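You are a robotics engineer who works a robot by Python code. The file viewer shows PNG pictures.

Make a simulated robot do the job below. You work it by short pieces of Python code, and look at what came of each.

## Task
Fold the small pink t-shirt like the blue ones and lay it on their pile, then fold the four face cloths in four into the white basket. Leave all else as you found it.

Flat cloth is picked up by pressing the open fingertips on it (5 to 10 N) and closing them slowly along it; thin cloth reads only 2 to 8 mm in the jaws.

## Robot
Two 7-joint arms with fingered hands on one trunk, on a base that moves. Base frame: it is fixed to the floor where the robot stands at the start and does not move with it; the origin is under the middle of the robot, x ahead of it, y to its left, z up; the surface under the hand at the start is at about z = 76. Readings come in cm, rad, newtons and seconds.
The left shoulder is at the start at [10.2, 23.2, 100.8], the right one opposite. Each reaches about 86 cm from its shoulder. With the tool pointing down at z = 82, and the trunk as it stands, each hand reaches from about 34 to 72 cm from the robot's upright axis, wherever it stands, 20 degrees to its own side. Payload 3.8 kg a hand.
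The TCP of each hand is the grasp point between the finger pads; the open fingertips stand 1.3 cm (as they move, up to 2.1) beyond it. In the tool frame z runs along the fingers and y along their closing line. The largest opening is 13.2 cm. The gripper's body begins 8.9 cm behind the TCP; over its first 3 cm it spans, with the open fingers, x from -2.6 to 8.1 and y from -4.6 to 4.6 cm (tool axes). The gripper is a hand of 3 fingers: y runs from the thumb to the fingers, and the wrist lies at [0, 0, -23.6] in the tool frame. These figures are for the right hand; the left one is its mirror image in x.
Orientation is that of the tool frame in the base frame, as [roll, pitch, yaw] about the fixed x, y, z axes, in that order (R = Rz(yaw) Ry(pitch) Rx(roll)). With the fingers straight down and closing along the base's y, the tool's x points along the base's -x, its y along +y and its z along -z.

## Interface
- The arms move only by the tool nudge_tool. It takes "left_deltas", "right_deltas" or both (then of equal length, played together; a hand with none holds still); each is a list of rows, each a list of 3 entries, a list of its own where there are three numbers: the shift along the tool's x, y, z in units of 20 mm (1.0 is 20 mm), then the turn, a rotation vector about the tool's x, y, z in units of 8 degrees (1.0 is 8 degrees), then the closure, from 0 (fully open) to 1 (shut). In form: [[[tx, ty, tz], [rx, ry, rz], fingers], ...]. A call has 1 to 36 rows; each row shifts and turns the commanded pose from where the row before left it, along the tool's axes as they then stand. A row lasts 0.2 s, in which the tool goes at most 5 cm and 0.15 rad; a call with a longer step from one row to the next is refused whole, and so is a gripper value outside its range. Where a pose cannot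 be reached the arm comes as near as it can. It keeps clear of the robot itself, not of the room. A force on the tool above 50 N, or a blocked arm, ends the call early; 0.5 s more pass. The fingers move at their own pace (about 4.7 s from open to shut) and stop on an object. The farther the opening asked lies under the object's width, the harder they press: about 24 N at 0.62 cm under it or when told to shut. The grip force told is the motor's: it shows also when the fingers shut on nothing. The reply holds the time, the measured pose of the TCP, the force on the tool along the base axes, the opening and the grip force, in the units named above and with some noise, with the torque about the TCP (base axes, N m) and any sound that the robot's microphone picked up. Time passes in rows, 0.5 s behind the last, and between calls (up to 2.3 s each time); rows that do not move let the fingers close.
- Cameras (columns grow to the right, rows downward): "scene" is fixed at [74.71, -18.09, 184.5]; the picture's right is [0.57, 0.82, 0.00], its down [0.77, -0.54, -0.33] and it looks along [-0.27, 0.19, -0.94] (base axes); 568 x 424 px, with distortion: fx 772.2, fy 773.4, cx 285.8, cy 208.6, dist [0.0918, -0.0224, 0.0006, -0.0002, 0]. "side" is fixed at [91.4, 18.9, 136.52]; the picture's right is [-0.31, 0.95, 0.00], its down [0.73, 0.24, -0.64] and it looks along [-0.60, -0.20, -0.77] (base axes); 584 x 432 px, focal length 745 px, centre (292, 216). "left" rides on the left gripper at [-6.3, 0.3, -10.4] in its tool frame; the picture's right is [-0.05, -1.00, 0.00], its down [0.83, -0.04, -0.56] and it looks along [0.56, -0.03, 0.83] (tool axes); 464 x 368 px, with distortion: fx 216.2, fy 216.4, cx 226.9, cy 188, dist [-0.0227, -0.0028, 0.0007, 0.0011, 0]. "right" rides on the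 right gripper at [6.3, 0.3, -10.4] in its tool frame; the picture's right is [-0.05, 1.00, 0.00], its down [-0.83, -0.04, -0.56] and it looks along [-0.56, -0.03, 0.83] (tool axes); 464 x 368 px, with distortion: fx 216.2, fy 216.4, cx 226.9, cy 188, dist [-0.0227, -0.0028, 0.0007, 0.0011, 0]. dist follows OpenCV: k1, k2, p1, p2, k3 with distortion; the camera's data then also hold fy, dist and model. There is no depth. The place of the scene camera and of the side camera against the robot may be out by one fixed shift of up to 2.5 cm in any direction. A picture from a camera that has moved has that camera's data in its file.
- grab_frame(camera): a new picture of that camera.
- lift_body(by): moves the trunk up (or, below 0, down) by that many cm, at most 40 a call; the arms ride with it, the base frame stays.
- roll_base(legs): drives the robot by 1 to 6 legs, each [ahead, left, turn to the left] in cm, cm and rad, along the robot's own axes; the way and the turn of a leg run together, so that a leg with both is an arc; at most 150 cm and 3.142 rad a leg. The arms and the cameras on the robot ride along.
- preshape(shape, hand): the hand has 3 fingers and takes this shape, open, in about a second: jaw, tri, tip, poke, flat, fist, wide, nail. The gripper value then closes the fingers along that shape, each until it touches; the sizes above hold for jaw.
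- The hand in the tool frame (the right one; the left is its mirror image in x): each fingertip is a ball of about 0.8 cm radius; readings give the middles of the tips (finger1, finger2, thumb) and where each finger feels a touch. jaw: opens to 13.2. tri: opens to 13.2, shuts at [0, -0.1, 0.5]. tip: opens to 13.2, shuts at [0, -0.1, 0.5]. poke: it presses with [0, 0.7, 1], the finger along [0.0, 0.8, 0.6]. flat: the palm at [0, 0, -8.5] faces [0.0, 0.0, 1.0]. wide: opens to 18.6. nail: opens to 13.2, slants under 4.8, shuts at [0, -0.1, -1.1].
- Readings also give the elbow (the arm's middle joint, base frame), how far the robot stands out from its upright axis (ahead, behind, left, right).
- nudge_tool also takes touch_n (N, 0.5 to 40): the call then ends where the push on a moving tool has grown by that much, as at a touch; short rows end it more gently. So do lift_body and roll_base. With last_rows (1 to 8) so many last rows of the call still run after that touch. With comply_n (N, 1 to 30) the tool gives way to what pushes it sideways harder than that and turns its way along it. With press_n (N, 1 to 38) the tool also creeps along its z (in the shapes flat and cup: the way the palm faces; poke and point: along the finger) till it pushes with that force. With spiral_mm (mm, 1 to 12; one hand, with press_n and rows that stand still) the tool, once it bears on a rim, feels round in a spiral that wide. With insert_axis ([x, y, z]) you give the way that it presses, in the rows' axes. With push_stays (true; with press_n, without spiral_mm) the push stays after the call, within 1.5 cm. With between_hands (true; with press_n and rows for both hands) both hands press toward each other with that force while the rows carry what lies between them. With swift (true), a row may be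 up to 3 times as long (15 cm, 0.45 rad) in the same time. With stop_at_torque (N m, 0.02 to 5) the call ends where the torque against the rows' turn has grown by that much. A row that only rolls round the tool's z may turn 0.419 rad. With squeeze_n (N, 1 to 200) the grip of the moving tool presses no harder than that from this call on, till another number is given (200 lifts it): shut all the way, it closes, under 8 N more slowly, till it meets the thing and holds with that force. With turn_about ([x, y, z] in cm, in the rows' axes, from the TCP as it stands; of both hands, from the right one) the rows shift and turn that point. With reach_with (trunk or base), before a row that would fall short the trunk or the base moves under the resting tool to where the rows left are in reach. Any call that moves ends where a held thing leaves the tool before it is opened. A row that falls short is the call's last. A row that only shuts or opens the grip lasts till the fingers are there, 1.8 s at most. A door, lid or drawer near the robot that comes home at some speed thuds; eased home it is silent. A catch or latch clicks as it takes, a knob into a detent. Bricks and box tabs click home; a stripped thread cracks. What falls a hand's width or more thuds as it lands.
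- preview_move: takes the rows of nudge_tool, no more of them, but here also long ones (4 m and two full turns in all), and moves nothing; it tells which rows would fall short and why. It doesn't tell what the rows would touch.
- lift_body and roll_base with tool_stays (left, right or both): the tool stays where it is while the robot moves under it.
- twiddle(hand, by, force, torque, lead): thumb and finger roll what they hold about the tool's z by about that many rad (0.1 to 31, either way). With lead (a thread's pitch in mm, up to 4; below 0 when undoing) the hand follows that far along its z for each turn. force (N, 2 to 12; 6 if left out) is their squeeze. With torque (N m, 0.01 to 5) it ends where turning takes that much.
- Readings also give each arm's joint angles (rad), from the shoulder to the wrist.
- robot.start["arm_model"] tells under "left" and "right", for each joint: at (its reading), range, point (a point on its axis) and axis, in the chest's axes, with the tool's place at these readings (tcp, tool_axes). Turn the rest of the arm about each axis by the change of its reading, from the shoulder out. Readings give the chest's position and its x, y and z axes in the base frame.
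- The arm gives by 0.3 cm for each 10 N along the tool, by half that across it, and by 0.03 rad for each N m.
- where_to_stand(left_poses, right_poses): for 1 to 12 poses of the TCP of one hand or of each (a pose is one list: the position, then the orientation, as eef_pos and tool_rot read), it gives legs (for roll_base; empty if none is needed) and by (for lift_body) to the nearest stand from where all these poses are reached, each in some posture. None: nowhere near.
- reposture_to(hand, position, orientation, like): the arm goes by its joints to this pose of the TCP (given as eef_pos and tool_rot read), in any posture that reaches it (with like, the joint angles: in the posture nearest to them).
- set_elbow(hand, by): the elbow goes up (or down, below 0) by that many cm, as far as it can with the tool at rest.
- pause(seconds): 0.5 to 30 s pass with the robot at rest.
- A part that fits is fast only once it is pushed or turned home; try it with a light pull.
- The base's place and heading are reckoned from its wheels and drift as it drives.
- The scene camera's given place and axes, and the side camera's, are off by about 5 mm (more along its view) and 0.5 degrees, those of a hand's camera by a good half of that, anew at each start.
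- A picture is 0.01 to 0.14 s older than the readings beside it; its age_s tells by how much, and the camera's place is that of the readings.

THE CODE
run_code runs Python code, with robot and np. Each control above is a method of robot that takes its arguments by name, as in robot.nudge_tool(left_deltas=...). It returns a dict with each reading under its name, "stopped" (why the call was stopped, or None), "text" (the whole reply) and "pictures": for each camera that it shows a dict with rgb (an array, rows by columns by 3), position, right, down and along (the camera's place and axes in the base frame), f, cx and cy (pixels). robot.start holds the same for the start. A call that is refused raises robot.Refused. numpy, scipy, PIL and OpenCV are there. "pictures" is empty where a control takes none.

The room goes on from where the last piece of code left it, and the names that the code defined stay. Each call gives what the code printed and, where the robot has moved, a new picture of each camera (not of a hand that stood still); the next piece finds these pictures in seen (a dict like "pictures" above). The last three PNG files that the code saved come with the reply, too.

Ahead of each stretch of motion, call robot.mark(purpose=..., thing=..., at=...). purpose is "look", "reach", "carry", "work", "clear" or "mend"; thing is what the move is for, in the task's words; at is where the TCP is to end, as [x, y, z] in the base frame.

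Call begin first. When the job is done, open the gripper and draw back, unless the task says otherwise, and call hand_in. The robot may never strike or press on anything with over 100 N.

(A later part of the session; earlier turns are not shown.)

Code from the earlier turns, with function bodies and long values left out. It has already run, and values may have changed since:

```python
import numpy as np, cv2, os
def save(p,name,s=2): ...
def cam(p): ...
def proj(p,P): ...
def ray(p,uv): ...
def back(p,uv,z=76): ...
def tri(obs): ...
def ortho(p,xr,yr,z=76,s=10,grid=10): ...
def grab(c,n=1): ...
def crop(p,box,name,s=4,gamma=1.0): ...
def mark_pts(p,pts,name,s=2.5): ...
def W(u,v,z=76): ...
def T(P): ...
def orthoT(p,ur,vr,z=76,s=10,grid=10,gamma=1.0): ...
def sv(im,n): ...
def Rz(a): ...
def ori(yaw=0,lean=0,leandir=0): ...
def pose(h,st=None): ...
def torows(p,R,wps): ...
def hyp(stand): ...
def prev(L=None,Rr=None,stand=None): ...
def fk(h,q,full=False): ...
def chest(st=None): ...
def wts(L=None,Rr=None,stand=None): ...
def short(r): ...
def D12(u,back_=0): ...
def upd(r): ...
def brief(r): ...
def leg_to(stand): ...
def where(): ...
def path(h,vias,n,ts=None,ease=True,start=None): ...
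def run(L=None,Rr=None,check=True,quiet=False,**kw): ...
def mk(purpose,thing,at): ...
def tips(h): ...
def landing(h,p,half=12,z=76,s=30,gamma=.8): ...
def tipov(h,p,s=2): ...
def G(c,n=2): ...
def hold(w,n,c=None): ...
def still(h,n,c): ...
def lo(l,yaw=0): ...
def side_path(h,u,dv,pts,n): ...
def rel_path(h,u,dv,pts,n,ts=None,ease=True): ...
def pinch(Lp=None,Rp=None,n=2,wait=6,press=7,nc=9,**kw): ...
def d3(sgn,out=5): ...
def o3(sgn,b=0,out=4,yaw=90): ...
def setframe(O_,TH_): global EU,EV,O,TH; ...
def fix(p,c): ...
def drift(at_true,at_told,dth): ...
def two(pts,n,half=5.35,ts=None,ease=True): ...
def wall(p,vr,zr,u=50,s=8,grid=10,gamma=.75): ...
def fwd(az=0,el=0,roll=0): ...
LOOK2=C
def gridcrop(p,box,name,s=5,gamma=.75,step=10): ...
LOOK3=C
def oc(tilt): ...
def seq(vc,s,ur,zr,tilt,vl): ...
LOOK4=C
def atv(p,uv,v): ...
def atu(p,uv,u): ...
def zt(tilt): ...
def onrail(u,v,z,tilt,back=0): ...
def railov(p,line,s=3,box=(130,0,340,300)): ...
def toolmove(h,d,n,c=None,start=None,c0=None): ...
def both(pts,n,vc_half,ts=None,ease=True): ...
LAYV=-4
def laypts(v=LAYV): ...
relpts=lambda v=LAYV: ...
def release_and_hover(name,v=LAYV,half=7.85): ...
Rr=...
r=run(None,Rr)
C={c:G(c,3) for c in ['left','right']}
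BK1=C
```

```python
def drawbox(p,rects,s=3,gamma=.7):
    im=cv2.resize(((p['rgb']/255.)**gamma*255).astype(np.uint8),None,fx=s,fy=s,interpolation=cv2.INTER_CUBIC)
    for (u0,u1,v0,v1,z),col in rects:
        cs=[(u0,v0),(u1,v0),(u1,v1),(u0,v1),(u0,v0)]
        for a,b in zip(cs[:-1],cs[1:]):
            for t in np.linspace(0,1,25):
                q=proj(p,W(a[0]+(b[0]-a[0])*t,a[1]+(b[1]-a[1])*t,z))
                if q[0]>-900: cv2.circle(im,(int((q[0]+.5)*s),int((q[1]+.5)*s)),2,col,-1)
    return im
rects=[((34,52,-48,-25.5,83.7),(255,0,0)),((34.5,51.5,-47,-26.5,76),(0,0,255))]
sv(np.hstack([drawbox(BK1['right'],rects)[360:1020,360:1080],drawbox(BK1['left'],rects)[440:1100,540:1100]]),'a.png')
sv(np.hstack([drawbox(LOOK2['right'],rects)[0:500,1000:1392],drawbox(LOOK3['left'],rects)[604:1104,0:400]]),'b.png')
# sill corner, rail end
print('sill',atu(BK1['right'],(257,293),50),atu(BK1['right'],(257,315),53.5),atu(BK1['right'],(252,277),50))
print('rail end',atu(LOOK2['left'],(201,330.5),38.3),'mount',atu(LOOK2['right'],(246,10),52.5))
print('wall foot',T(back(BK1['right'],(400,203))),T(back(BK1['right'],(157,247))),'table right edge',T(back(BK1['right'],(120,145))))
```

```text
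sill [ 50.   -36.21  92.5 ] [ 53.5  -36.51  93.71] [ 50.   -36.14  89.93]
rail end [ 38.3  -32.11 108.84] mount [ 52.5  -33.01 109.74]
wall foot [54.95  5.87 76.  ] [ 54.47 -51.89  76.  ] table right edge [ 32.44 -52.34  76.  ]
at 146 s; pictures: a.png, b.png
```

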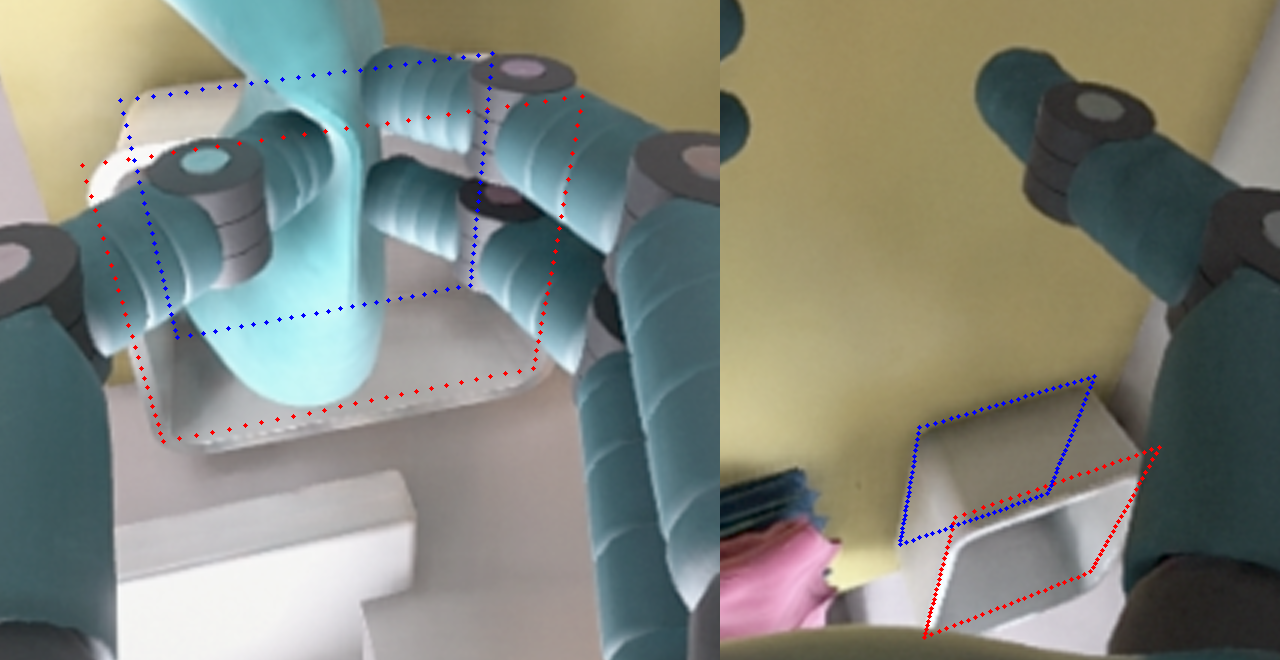

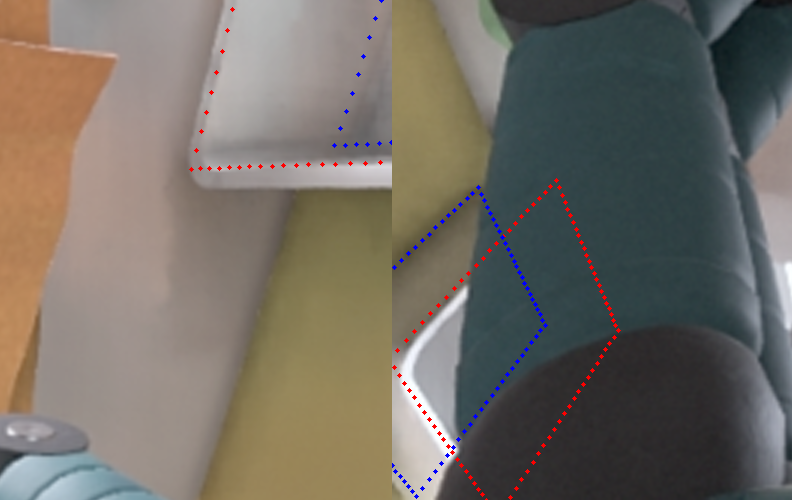

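```python
def intool(p,uv,x):
    c,d=ray(p,uv); P,R=pose('right'); c=R.T@(c-P); d=R.T@d; return c+d*(x-c[0])/d[0]
for uv in [(92,218),(119,208),(188,173),(65,345)]: print(intool(BK1['right'],uv,0.7))
def basket_path(z0,u=43,n=34,v0=-29.3,run_=8.8):
    return path('right',[(W(u-4,-39.5,97),lo(-16),1),(W(u,-36,94.5+min(z0-76.4,2)*.5),lo(-24),1),(W(u,v0-.7,z0+11.8),lo(-31),1),(W(u,v0-1.6,z0+9.2),lo(-30),1),(W(u,v0-5.2,z0+5.8),lo(-27),1),(W(u,v0-run_,z0+3.0),lo(-24),1)],n)
Rr=basket_path(76.4); print(short(prev(None,Rr)))
mk('carry','teal face cloth',Rr[-1][0])
r=run(None,Rr,touch_n=8)
C={c:G(c,3) for c in ['left','right']}
crop(C['right'],(0,0,464,368),'a.png',2.5,.75)
```

```text
[ 0.7  -5.61 -4.29]
[ 0.7  -4.77 -3.73]
[ 0.7  -2.33 -1.09]
[ 0.7  -3.96 -8.6 ]
[('l', 'None'), ('r', 'None')]
stopped: None t=162.3
l T[22.   16.94 93.05] F[-0.2, -0.2, 0.2] open 4.3 grip 0.0
r T[ 43.06 -38.07  79.51] F[-0.1, -0.6, 0.7] open 0.97 grip 19.8
at 162 s; pictures: scene, right, side, a.png
```

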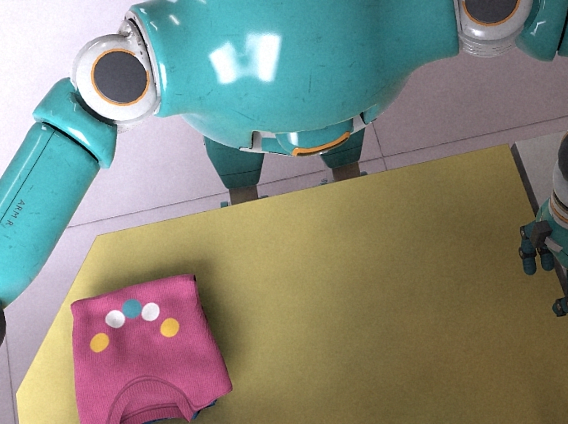

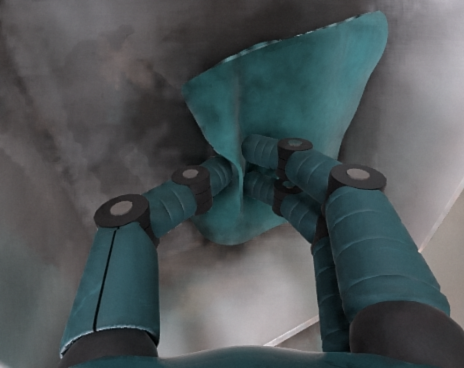

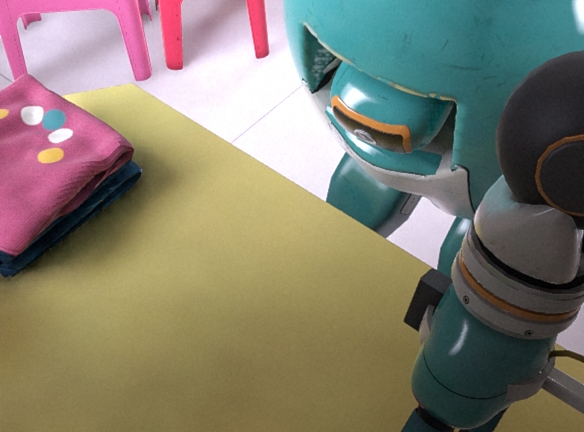

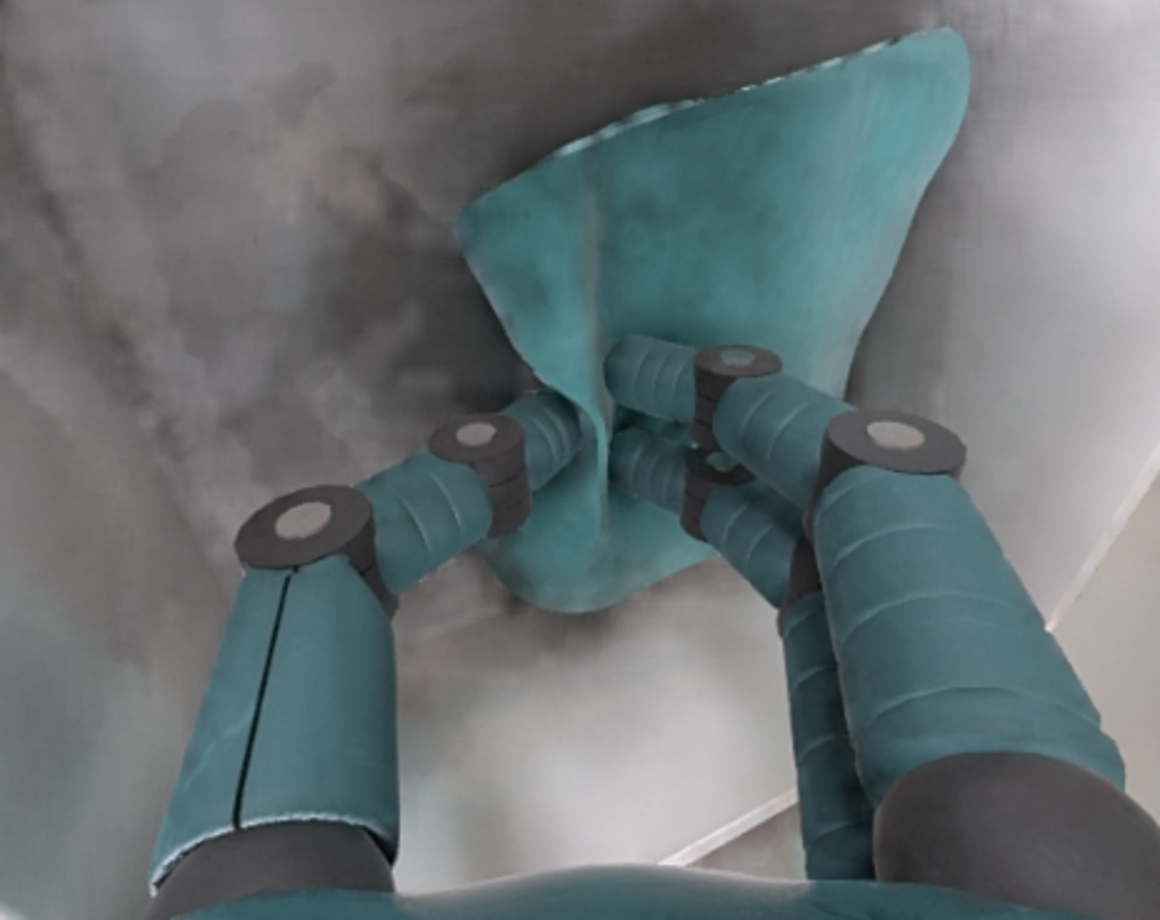

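```python
def basket_release(name,z0,u=43,v=-38.1):
    mk('clear',name,W(31,-39,96))
    Rr=path('right',[(W(u,v-.2,z0+3.1),lo(-24),.82),(W(u,v-1.7,z0+5),lo(-18),.8),(W(u-.5,v-2.3,z0+9.5),lo(-14),.76)],11,ts=[.45,.75,1],ease=False)
    Rr+=path('right',[(W(u-3,-40.5,93),lo(-12),.72),(W(31,-39,96),lo(-4),.66)],9,start=Rr[-1][:2],ease=False)
    Rr=[(p,R,c if i<11 else .76-.1*(i-10)/9) for i,(p,R,c) in enumerate(Rr)]
    return run(None,Rr)
r=basket_release('teal face cloth',76.4)
C={c:G(c,4) for c in ['left','right']}
crop(C['right'],(0,0,464,368),'a.png',2.5,.75)
sv(orthoT(C['right'],(28,58),(-54,-20),z=77.5,s=25,grid=2,gamma=.7),'b.png')
```

```text
stopped: None t=166.8
l T[22.01 16.94 93.04] F[0.0, -0.2, 0.2] open 4.3 grip 0.1
r T[ 31.13 -39.05  96.03] F[-0.1, -0.3, 0.0] open 4.34 grip 0.2
at 167 s; pictures: scene, right, side, a.png, b.png
```

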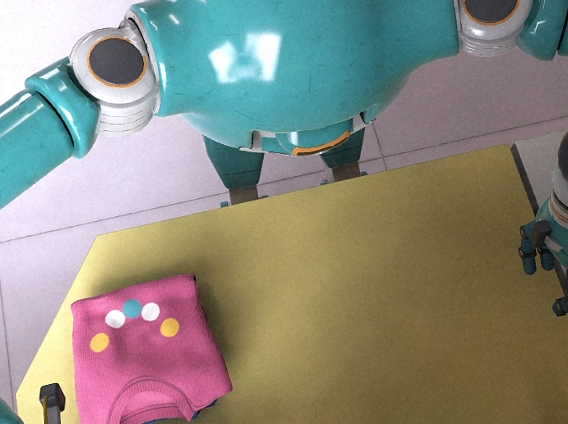

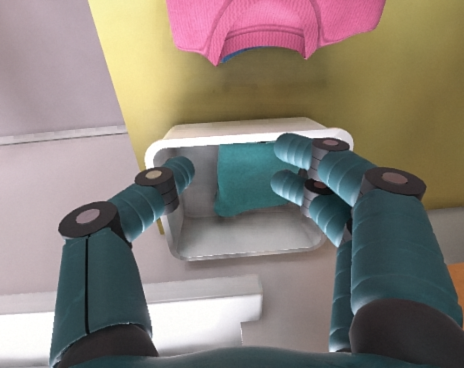

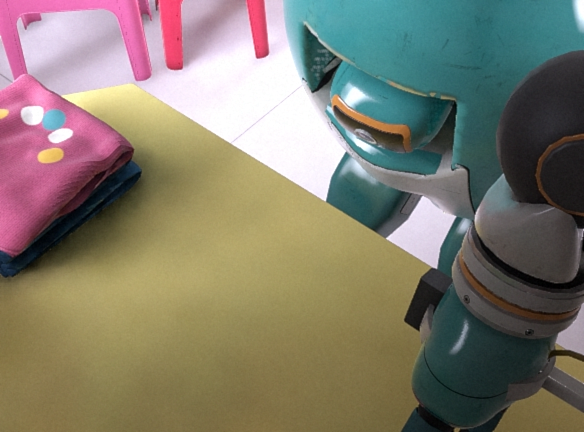

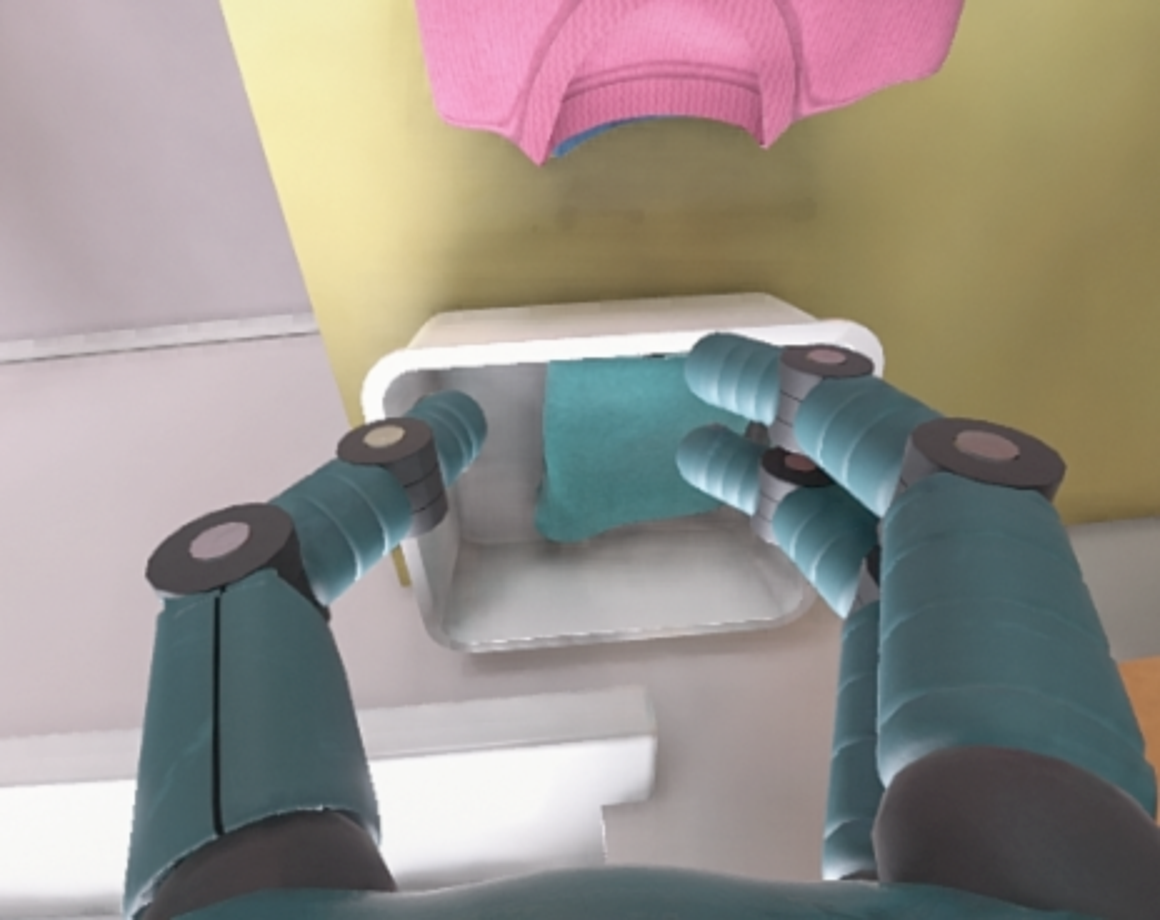

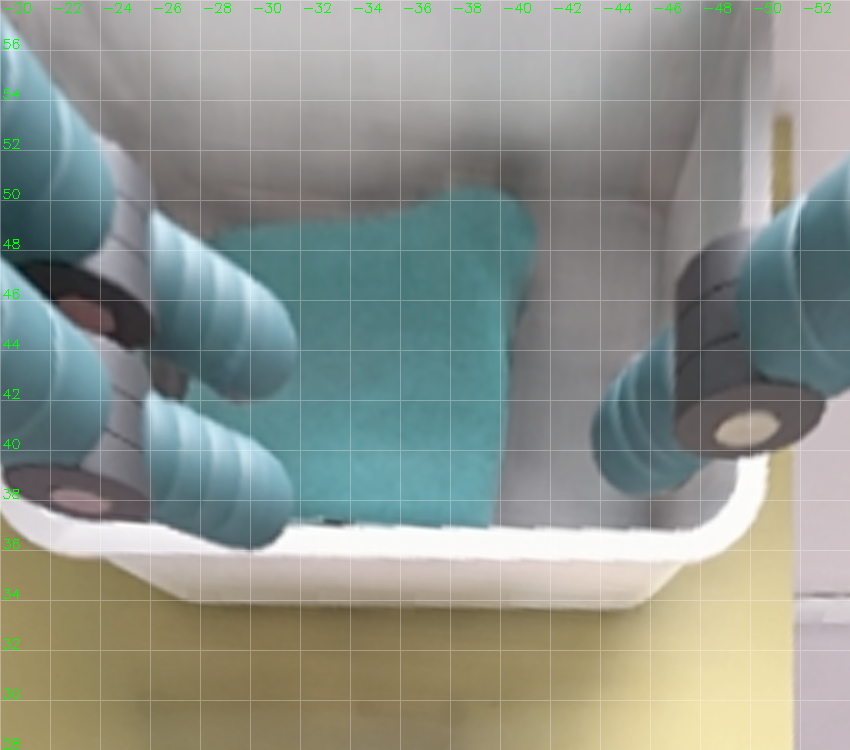

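```python
def seq2(vc,s,ur,zr,tilt):
    d=7.8*s
    return [(W(26,vc+d,104),oc(tilt+5),.66),(onrail(ur,vc+d,zr,tilt,9),oc(tilt),.7),(onrail(ur,vc+d,zr,tilt),oc(tilt),.7),(onrail(ur,vc+d,zr,tilt,3),oc(tilt),1),(W(ur-5,vc+d,zr+7),oc(tilt+10),1),(W(28,vc+d,zr+6),oc(tilt+15),1),(W(29,(vc-4)/2+d,100),oc(35),1),(W(32.5,-4+d,88),oc(32),1)]
for vc in (7.5,-18.7):
    for tilt in (5,15,25,35,50):
        r=prev(seq2(vc,1,38.8,110.3,tilt),seq2(vc,-1,38.8,110.3,tilt)); print(vc,tilt,[(a,b[:80]) for a,b in short(r)])
gridcrop(LOOK4['right'],(340,0,464,180),'a.png',5,.6); gridcrop(LOOK4['left'],(30,20,180,320),'b.png',4,.6)
```

```text
7.5 5 [('l', 'None'), ('r', 'row 2, 3, 4, 5 (row 2: joint 6 at its end (1 is at the shoulder); short by 6.2 c')]
7.5 15 [('l', 'None'), ('r', 'row 2 (row 2: joint 6 at its end (1 is at the shoulder); short by 1.5 cm and 0.0')]
7.5 25 [('l', 'None'), ('r', 'None')]
7.5 35 [('l', 'None'), ('r', 'None')]
7.5 50 [('l', 'row 1 (row 1: joint 4, 6 at its end (1 is at the shoulder); short by 2.4 cm and '), ('r', 'None')]
-18.7 5 [('l', 'row 2, 3, 4, 5 (row 2: joint 6 at its end (1 is at the shoulder); short by 5.8 c'), ('r', 'None')]
-18.7 15 [('l', 'row 2 (row 2: joint 6 at its end (1 is at the shoulder); short by 1.1 cm and 0.0'), ('r', 'None')]
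-18.7 25 [('l', 'None'), ('r', 'None')]
-18.7 35 [('l', 'None'), ('r', 'None')]
-18.7 50 [('l', 'None'), ('r', 'row 1 (row 1: joint 4, 6 at its end (1 is at the shoulder); short by 0.5 cm and ')]
at 167 s; pictures: scene, side, a.png, b.png
```

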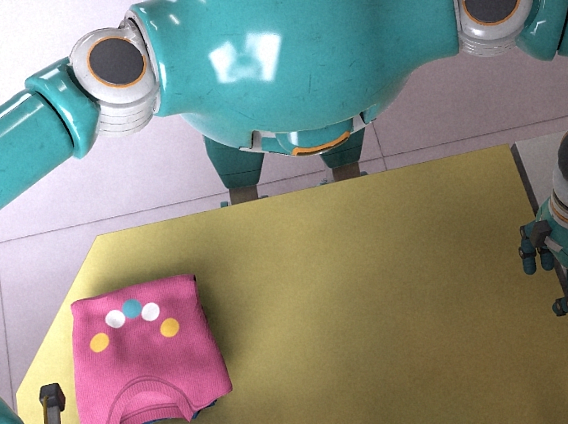

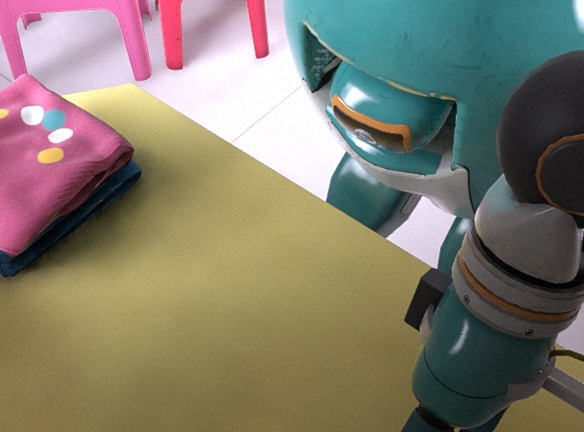

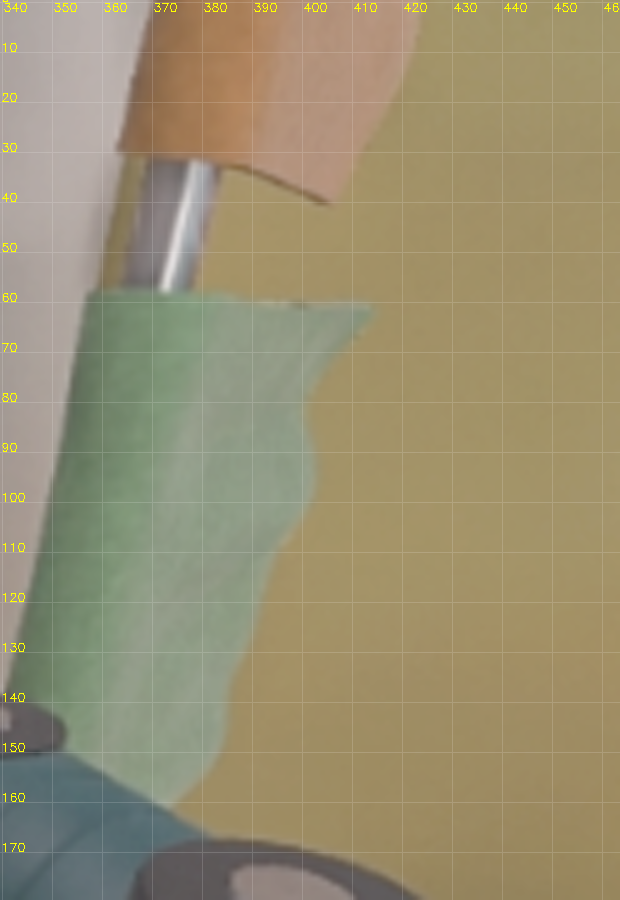

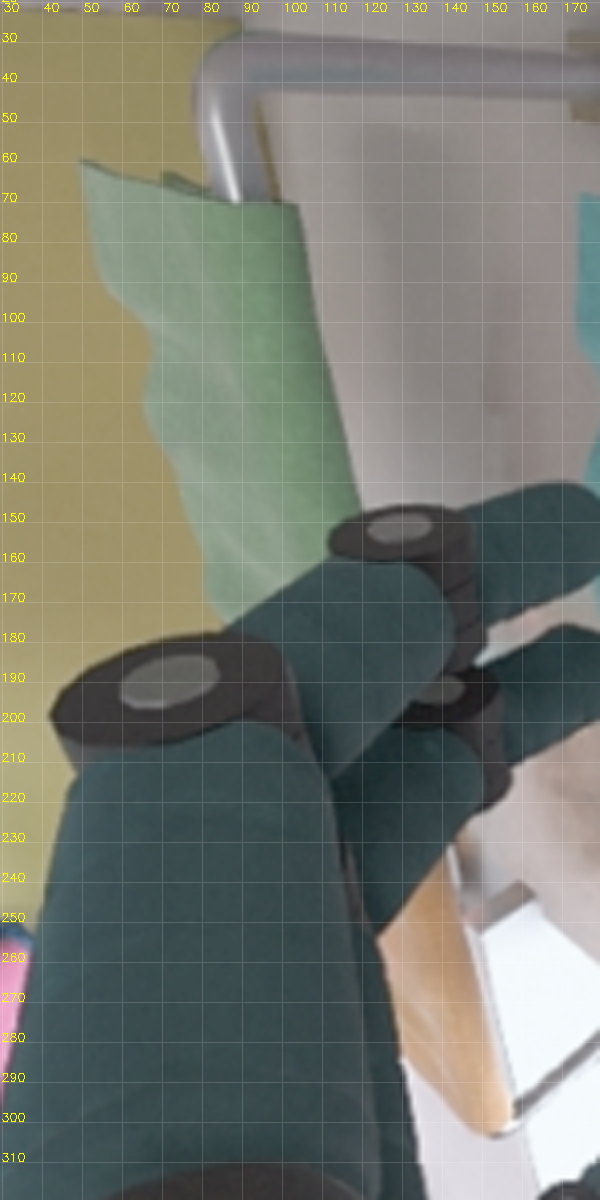

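```python
TL=28; tl=(38.6,15.3,110.5); tr=(39.0,-0.3,110.4)
L=path('left',[(W(25,16.5,103),oc(22),.66),(W(29.5,15.8,114.5),oc(TL),.66),(onrail(*tl,TL,7.5),oc(TL),.66)],26)
Rr=path('right',[(W(27,-27,101),ori(30,10,180),.66),(W(28.5,-9,114),ori(80,25,180),.66),(onrail(*tr,TL,7.5),oc(TL),.66)],26)
mk('reach','green face cloth',onrail(*tr,TL,7.5))
r=run(L,Rr)
C={c:G(c,4) for c in ['left','right']}; LOOK5=C
gridcrop(C['right'],(160,0,330,300),'a.png',4,.6); gridcrop(C['left'],(140,20,320,320),'b.png',4,.6)
```

```text
stopped: None t=172.4
l T[ 35.03  15.41 117.31] F[0.0, 0.0, -0.2] open 4.3 grip 0.1
r T[ 35.44  -0.23 117.23] F[-1.5, 0.5, 1.5] open 4.34 grip 0.0
at 172 s; pictures: scene, right, left, side, a.png, b.png
```

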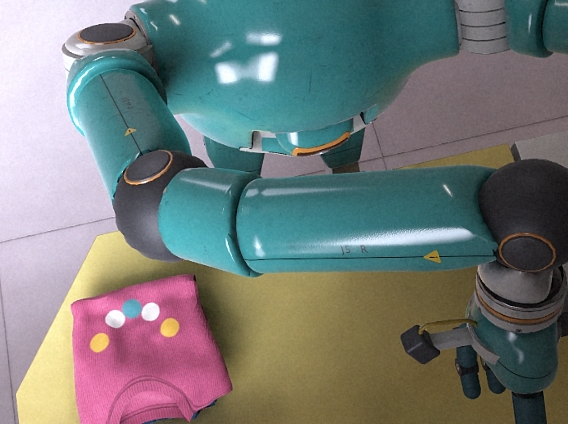

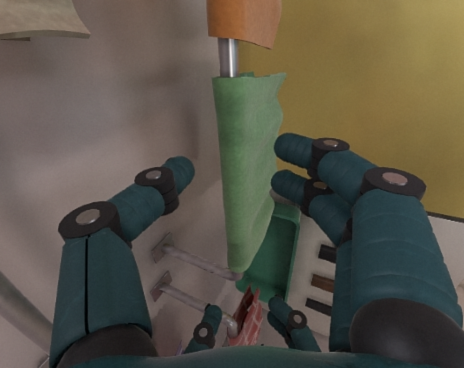

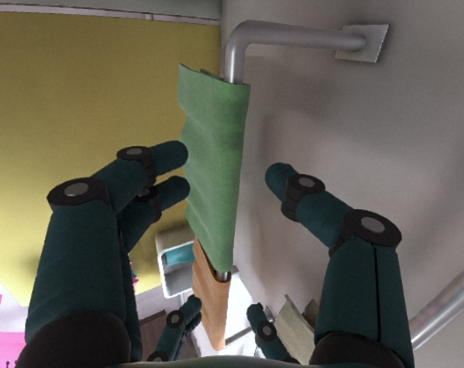

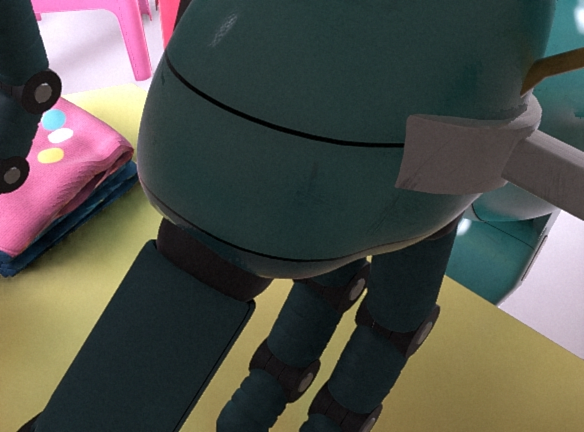

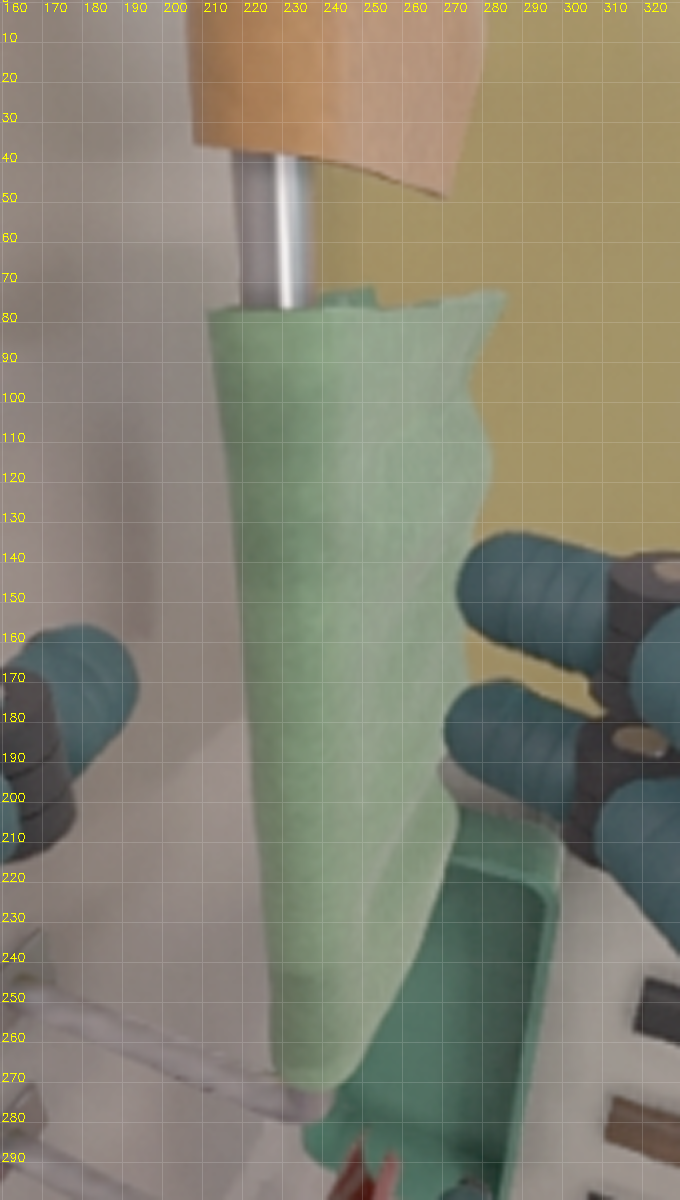

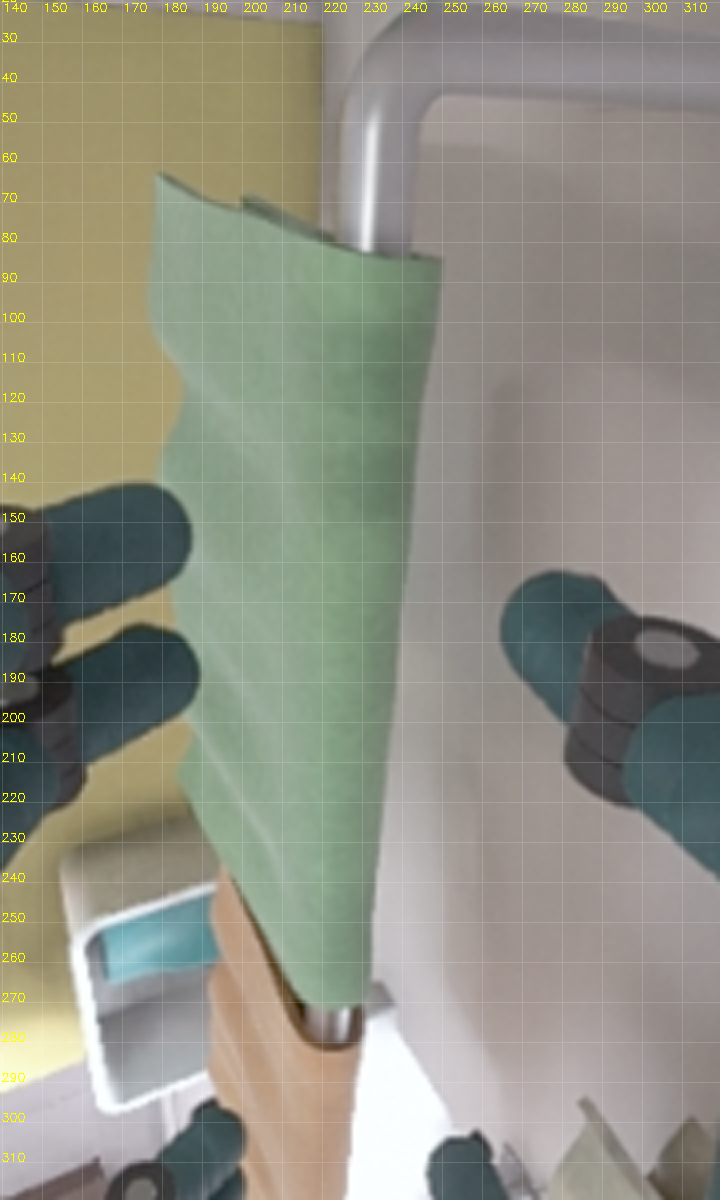

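```python
Rr_,Ll_=LOOK5['right'],LOOK5['left']
pts={'rail greenR':((229,76),(222.5,264)),'rail orangeL':((227,37.5),(222.5,274.5)),'rail greenL':((237,265),(233,82)),
'green botR':((286.5,72.5),(184,213)),'green botL':((274,206),(178.5,62.5))}
for k,(a,b) in pts.items():
    X,e=tri([(Rr_,a),(Ll_,b)]); print(k,T(X),e)
X,e=tri([(Ll_,(200,69)),(LOOK4['left'],(70,63))]); print('back L',T(X),e, atu(Ll_,(200,69),40.0))
X,e=tri([(Rr_,(253,72)),(LOOK4['right'],(401,60))]); print('back R',T(X),e, atu(Rr_,(253,72),40.3))
print(atu(LOOK2['right'],(310,203),39.3))
```

```text
rail greenR [ 39.4   -4.04 109.62] [0.03, 0.03]
rail orangeL [ 39.5   -6.62 109.57] [0.01, 0.01]
rail greenL [ 39.16  19.18 109.88] [0.06, 0.06]
green botR [37.68 -3.08 98.09] [0.04, 0.04]
green botL [38.84 19.43 95.2 ] [0.29, 0.29]
back L [40.96 19.03 98.12] [0.05, 0.05] [ 40.    19.2  100.51]
back R [ 34.32  -4.65 117.03] [0.47, 0.47] [ 40.3   -3.56 102.25]
[ 39.3   -4.26 100.19]
at 172 s; pictures: none, as the robot has not moved
```

```python
TL=38; tl=(39.2,15.4,109.85); tr=(39.4,-0.2,109.65)
def straddle(name,tl,tr,TLl,TLr,n=9):
    mk('reach',name,onrail(*tr,TLr))
    L=path('left',[(onrail(*tl,TLl,3.5),oc(TLl),.68),(onrail(*tl,TLl),oc(TLl),.7)],n)
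    Rr=path('right',[(onrail(*tr,TLr,3.5),oc(TLr),.68),(onrail(*tr,TLr),oc(TLr),.7)],n)
    r=run(L,Rr)
    C={c:G(c,2) for c in ['left','right']}
    sv(np.hstack([railov(C['left'],(tl,tr)),railov(C['right'],(tl,tr))]),'a.png'); return C
C=straddle('green face cloth',tl,tr,TL,TL)
```

```text
stopped: None t=174.7
l T[ 39.04  15.42 110.13] F[-0.1, -0.2, -0.1] open 3.96 grip 0.1
r T[ 39.26  -0.19 109.9 ] F[-2.2, 1.1, 2.0] open 3.95 grip 0.0
at 175 s; pictures: scene, right, left, side, a.png
```

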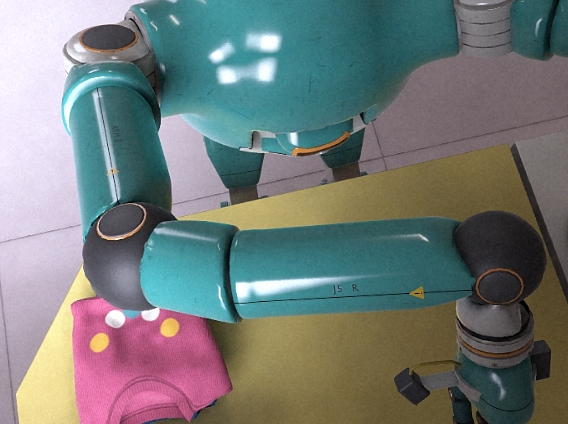

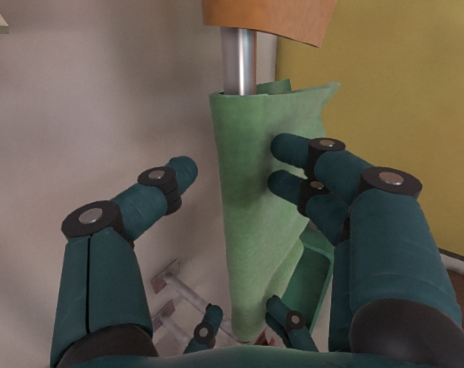

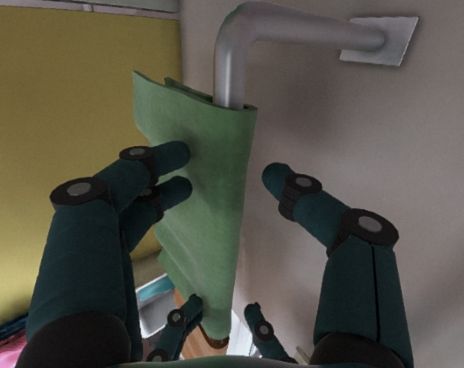

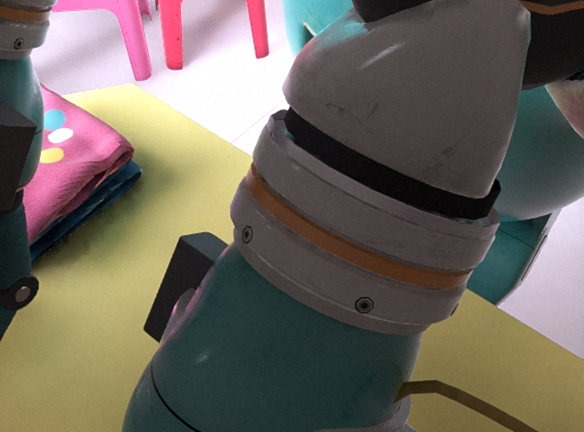

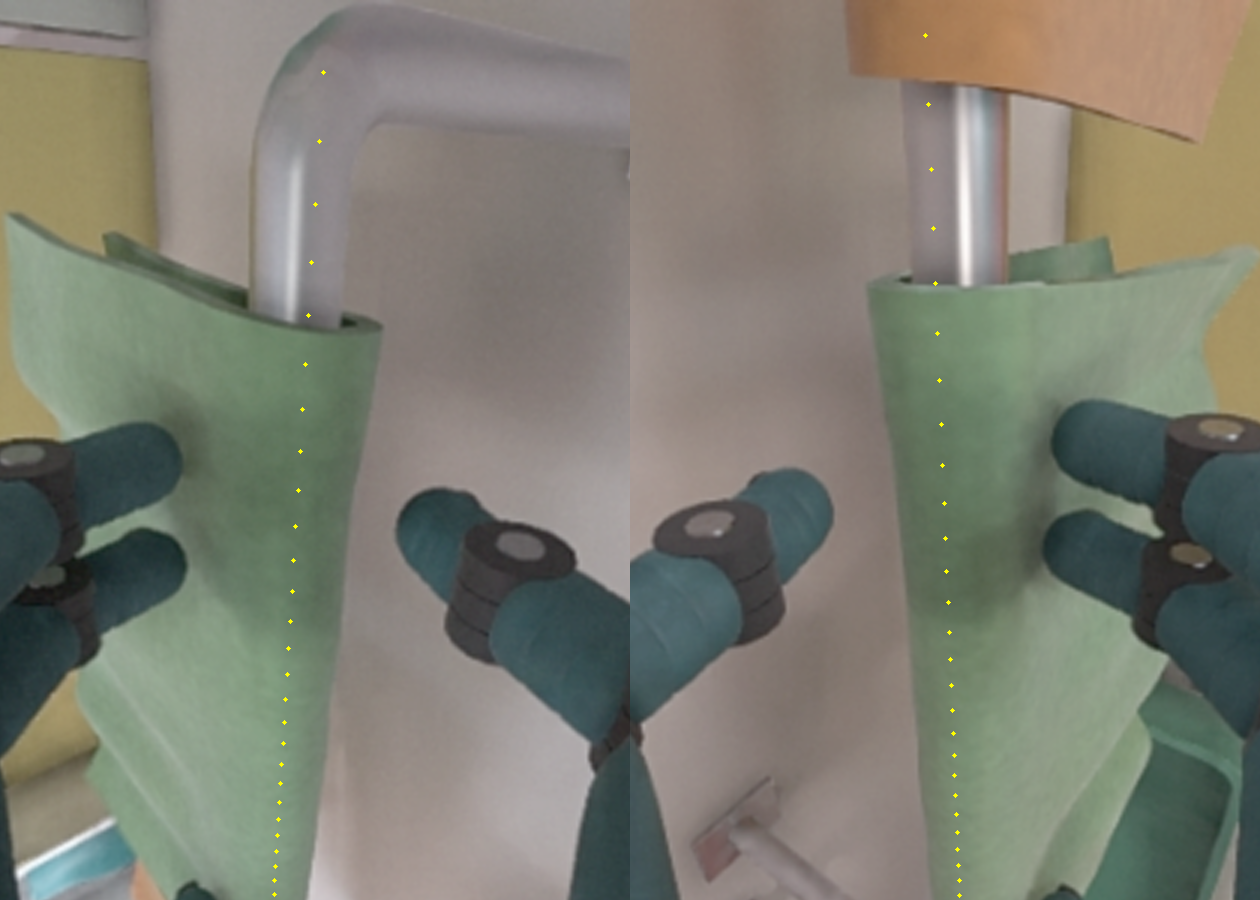

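```python
def clamp_draw(name,dl,dr):
    L=hold(hold(toolmove('left',(0,dl,0.1),3,.8),4,1),2); Rr=hold(hold(toolmove('right',(0,dr,0.1),3,.8),4,1),2)
    r=run(L,Rr,squeeze_n=8)
    if not(1.5<r['left_opening']<2.5 and 1.5<r['right_opening']<2.5): print('odd opening'); return r
    p,R=pose('right'); mk('carry',name,p-2.6*R[:,2])
    return run(toolmove('left',(0,0,-2.6),16),toolmove('right',(0,0,-2.6),16),squeeze_n=8)
r=clamp_draw('green face cloth',.2,.35)
```

```text
stopped: None t=177.6
l T[ 38.88  15.43 110.06] F[1.6, -0.4, 3.1] open 1.98 grip 7.7
r T[ 38.88  -0.23 109.76] F[-4.9, 1.9, 3.4] open 2.11 grip 7.8
stopped: None t=181.3
l T[ 37.39  15.42 111.94] F[0.0, -0.1, -0.2] open 1.14 grip 8.2
r T[ 37.49  -0.22 111.59] F[-1.9, 1.1, 1.8] open 1.1 grip 7.9
at 181 s; pictures: scene, right, left, side
```

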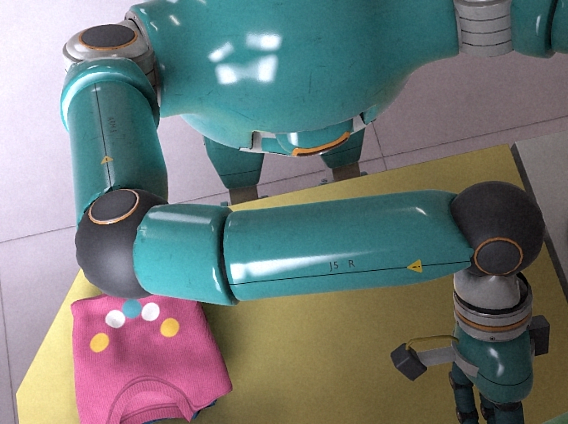

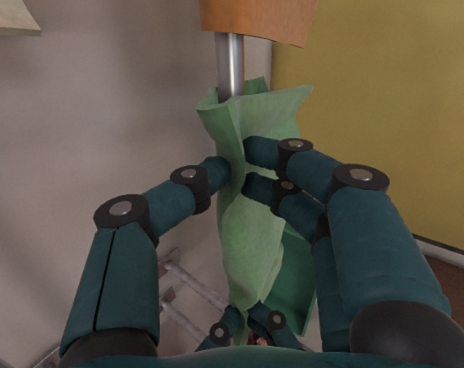

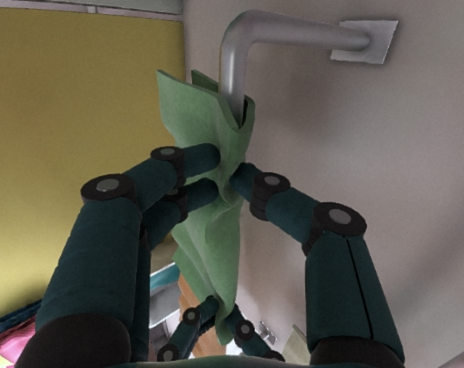

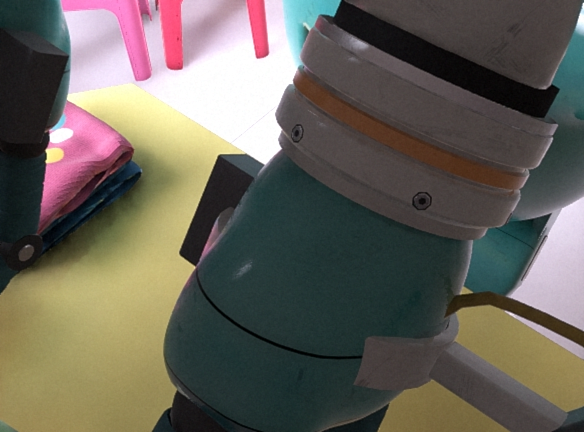

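```python
mk('carry','green face cloth',W(22,LAYV-7.85,78.8))
L,Rr=both([(33.5,7.6,117,40,1),(28.5,6.5,117.5,38,1),(27,3,109,32,1),(29.5,-2.5,96,32,1)],24,7.9)
r=run(L,Rr,squeeze_n=20)
```

```text
stopped: None t=186.9
l T[29.5   5.33 96.  ] F[0.0, 0.1, -0.2] open 0.91 grip 19.9
r T[ 29.46 -10.4   96.02] F[-1.4, 1.1, 1.6] open 0.81 grip 20.1
at 187 s; pictures: scene, right, left, side
```

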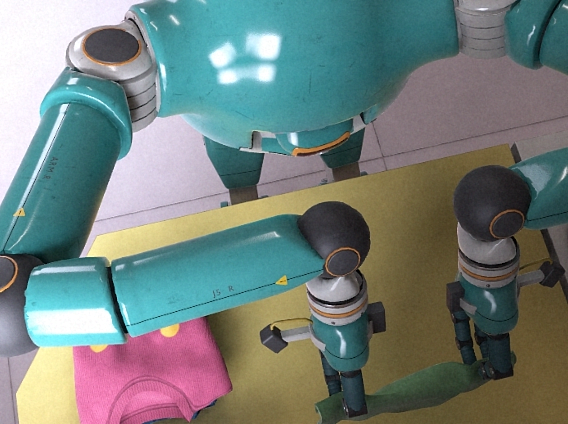

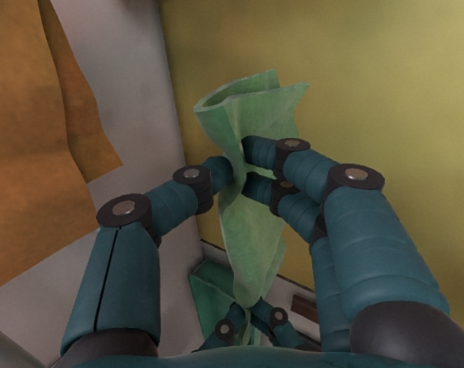

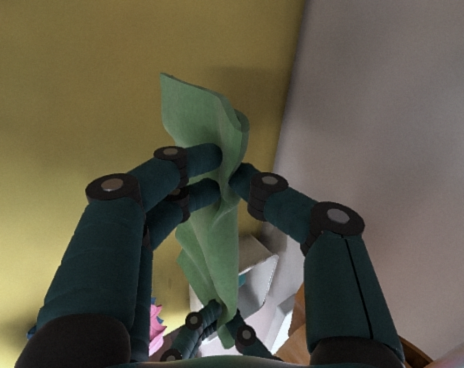

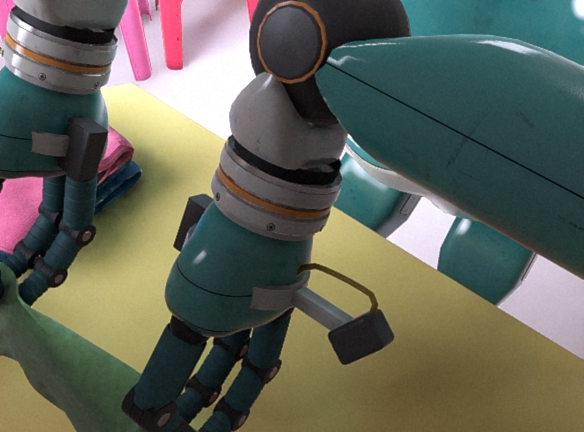

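```python
ORV={c:G(c,3) for c in ['left','right']}
L,Rr=both(laypts(),20,7.9)
r=run(L,Rr)
r=release_and_hover('green face cloth',half=7.9)
C={c:G(c,3) for c in ['left','right','scene','side']}
sv(np.hstack([landing('right',C['right'],half=16,s=22,z=76.6,gamma=.6),landing('right',C['left'],half=16,s=22,z=76.6,gamma=.6)]),'a.png')
```

```text
stopped: None t=192.9
l T[21.95  4.   78.82] F[0.0, -0.3, -0.1] open 0.91 grip 20.1
r T[ 21.98 -11.86  78.8 ] F[-1.6, 0.8, 1.5] open 0.79 grip 19.8
stopped: None t=198.8
l T[21.96 16.9  92.96] F[0.0, -0.2, 0.1] open 4.32 grip 0.1
r T[25.57 -4.04 83.99] F[-0.3, -0.2, 0.3] open 4.26 grip 0.0
at 199 s; pictures: scene, right, left, side, a.png
```

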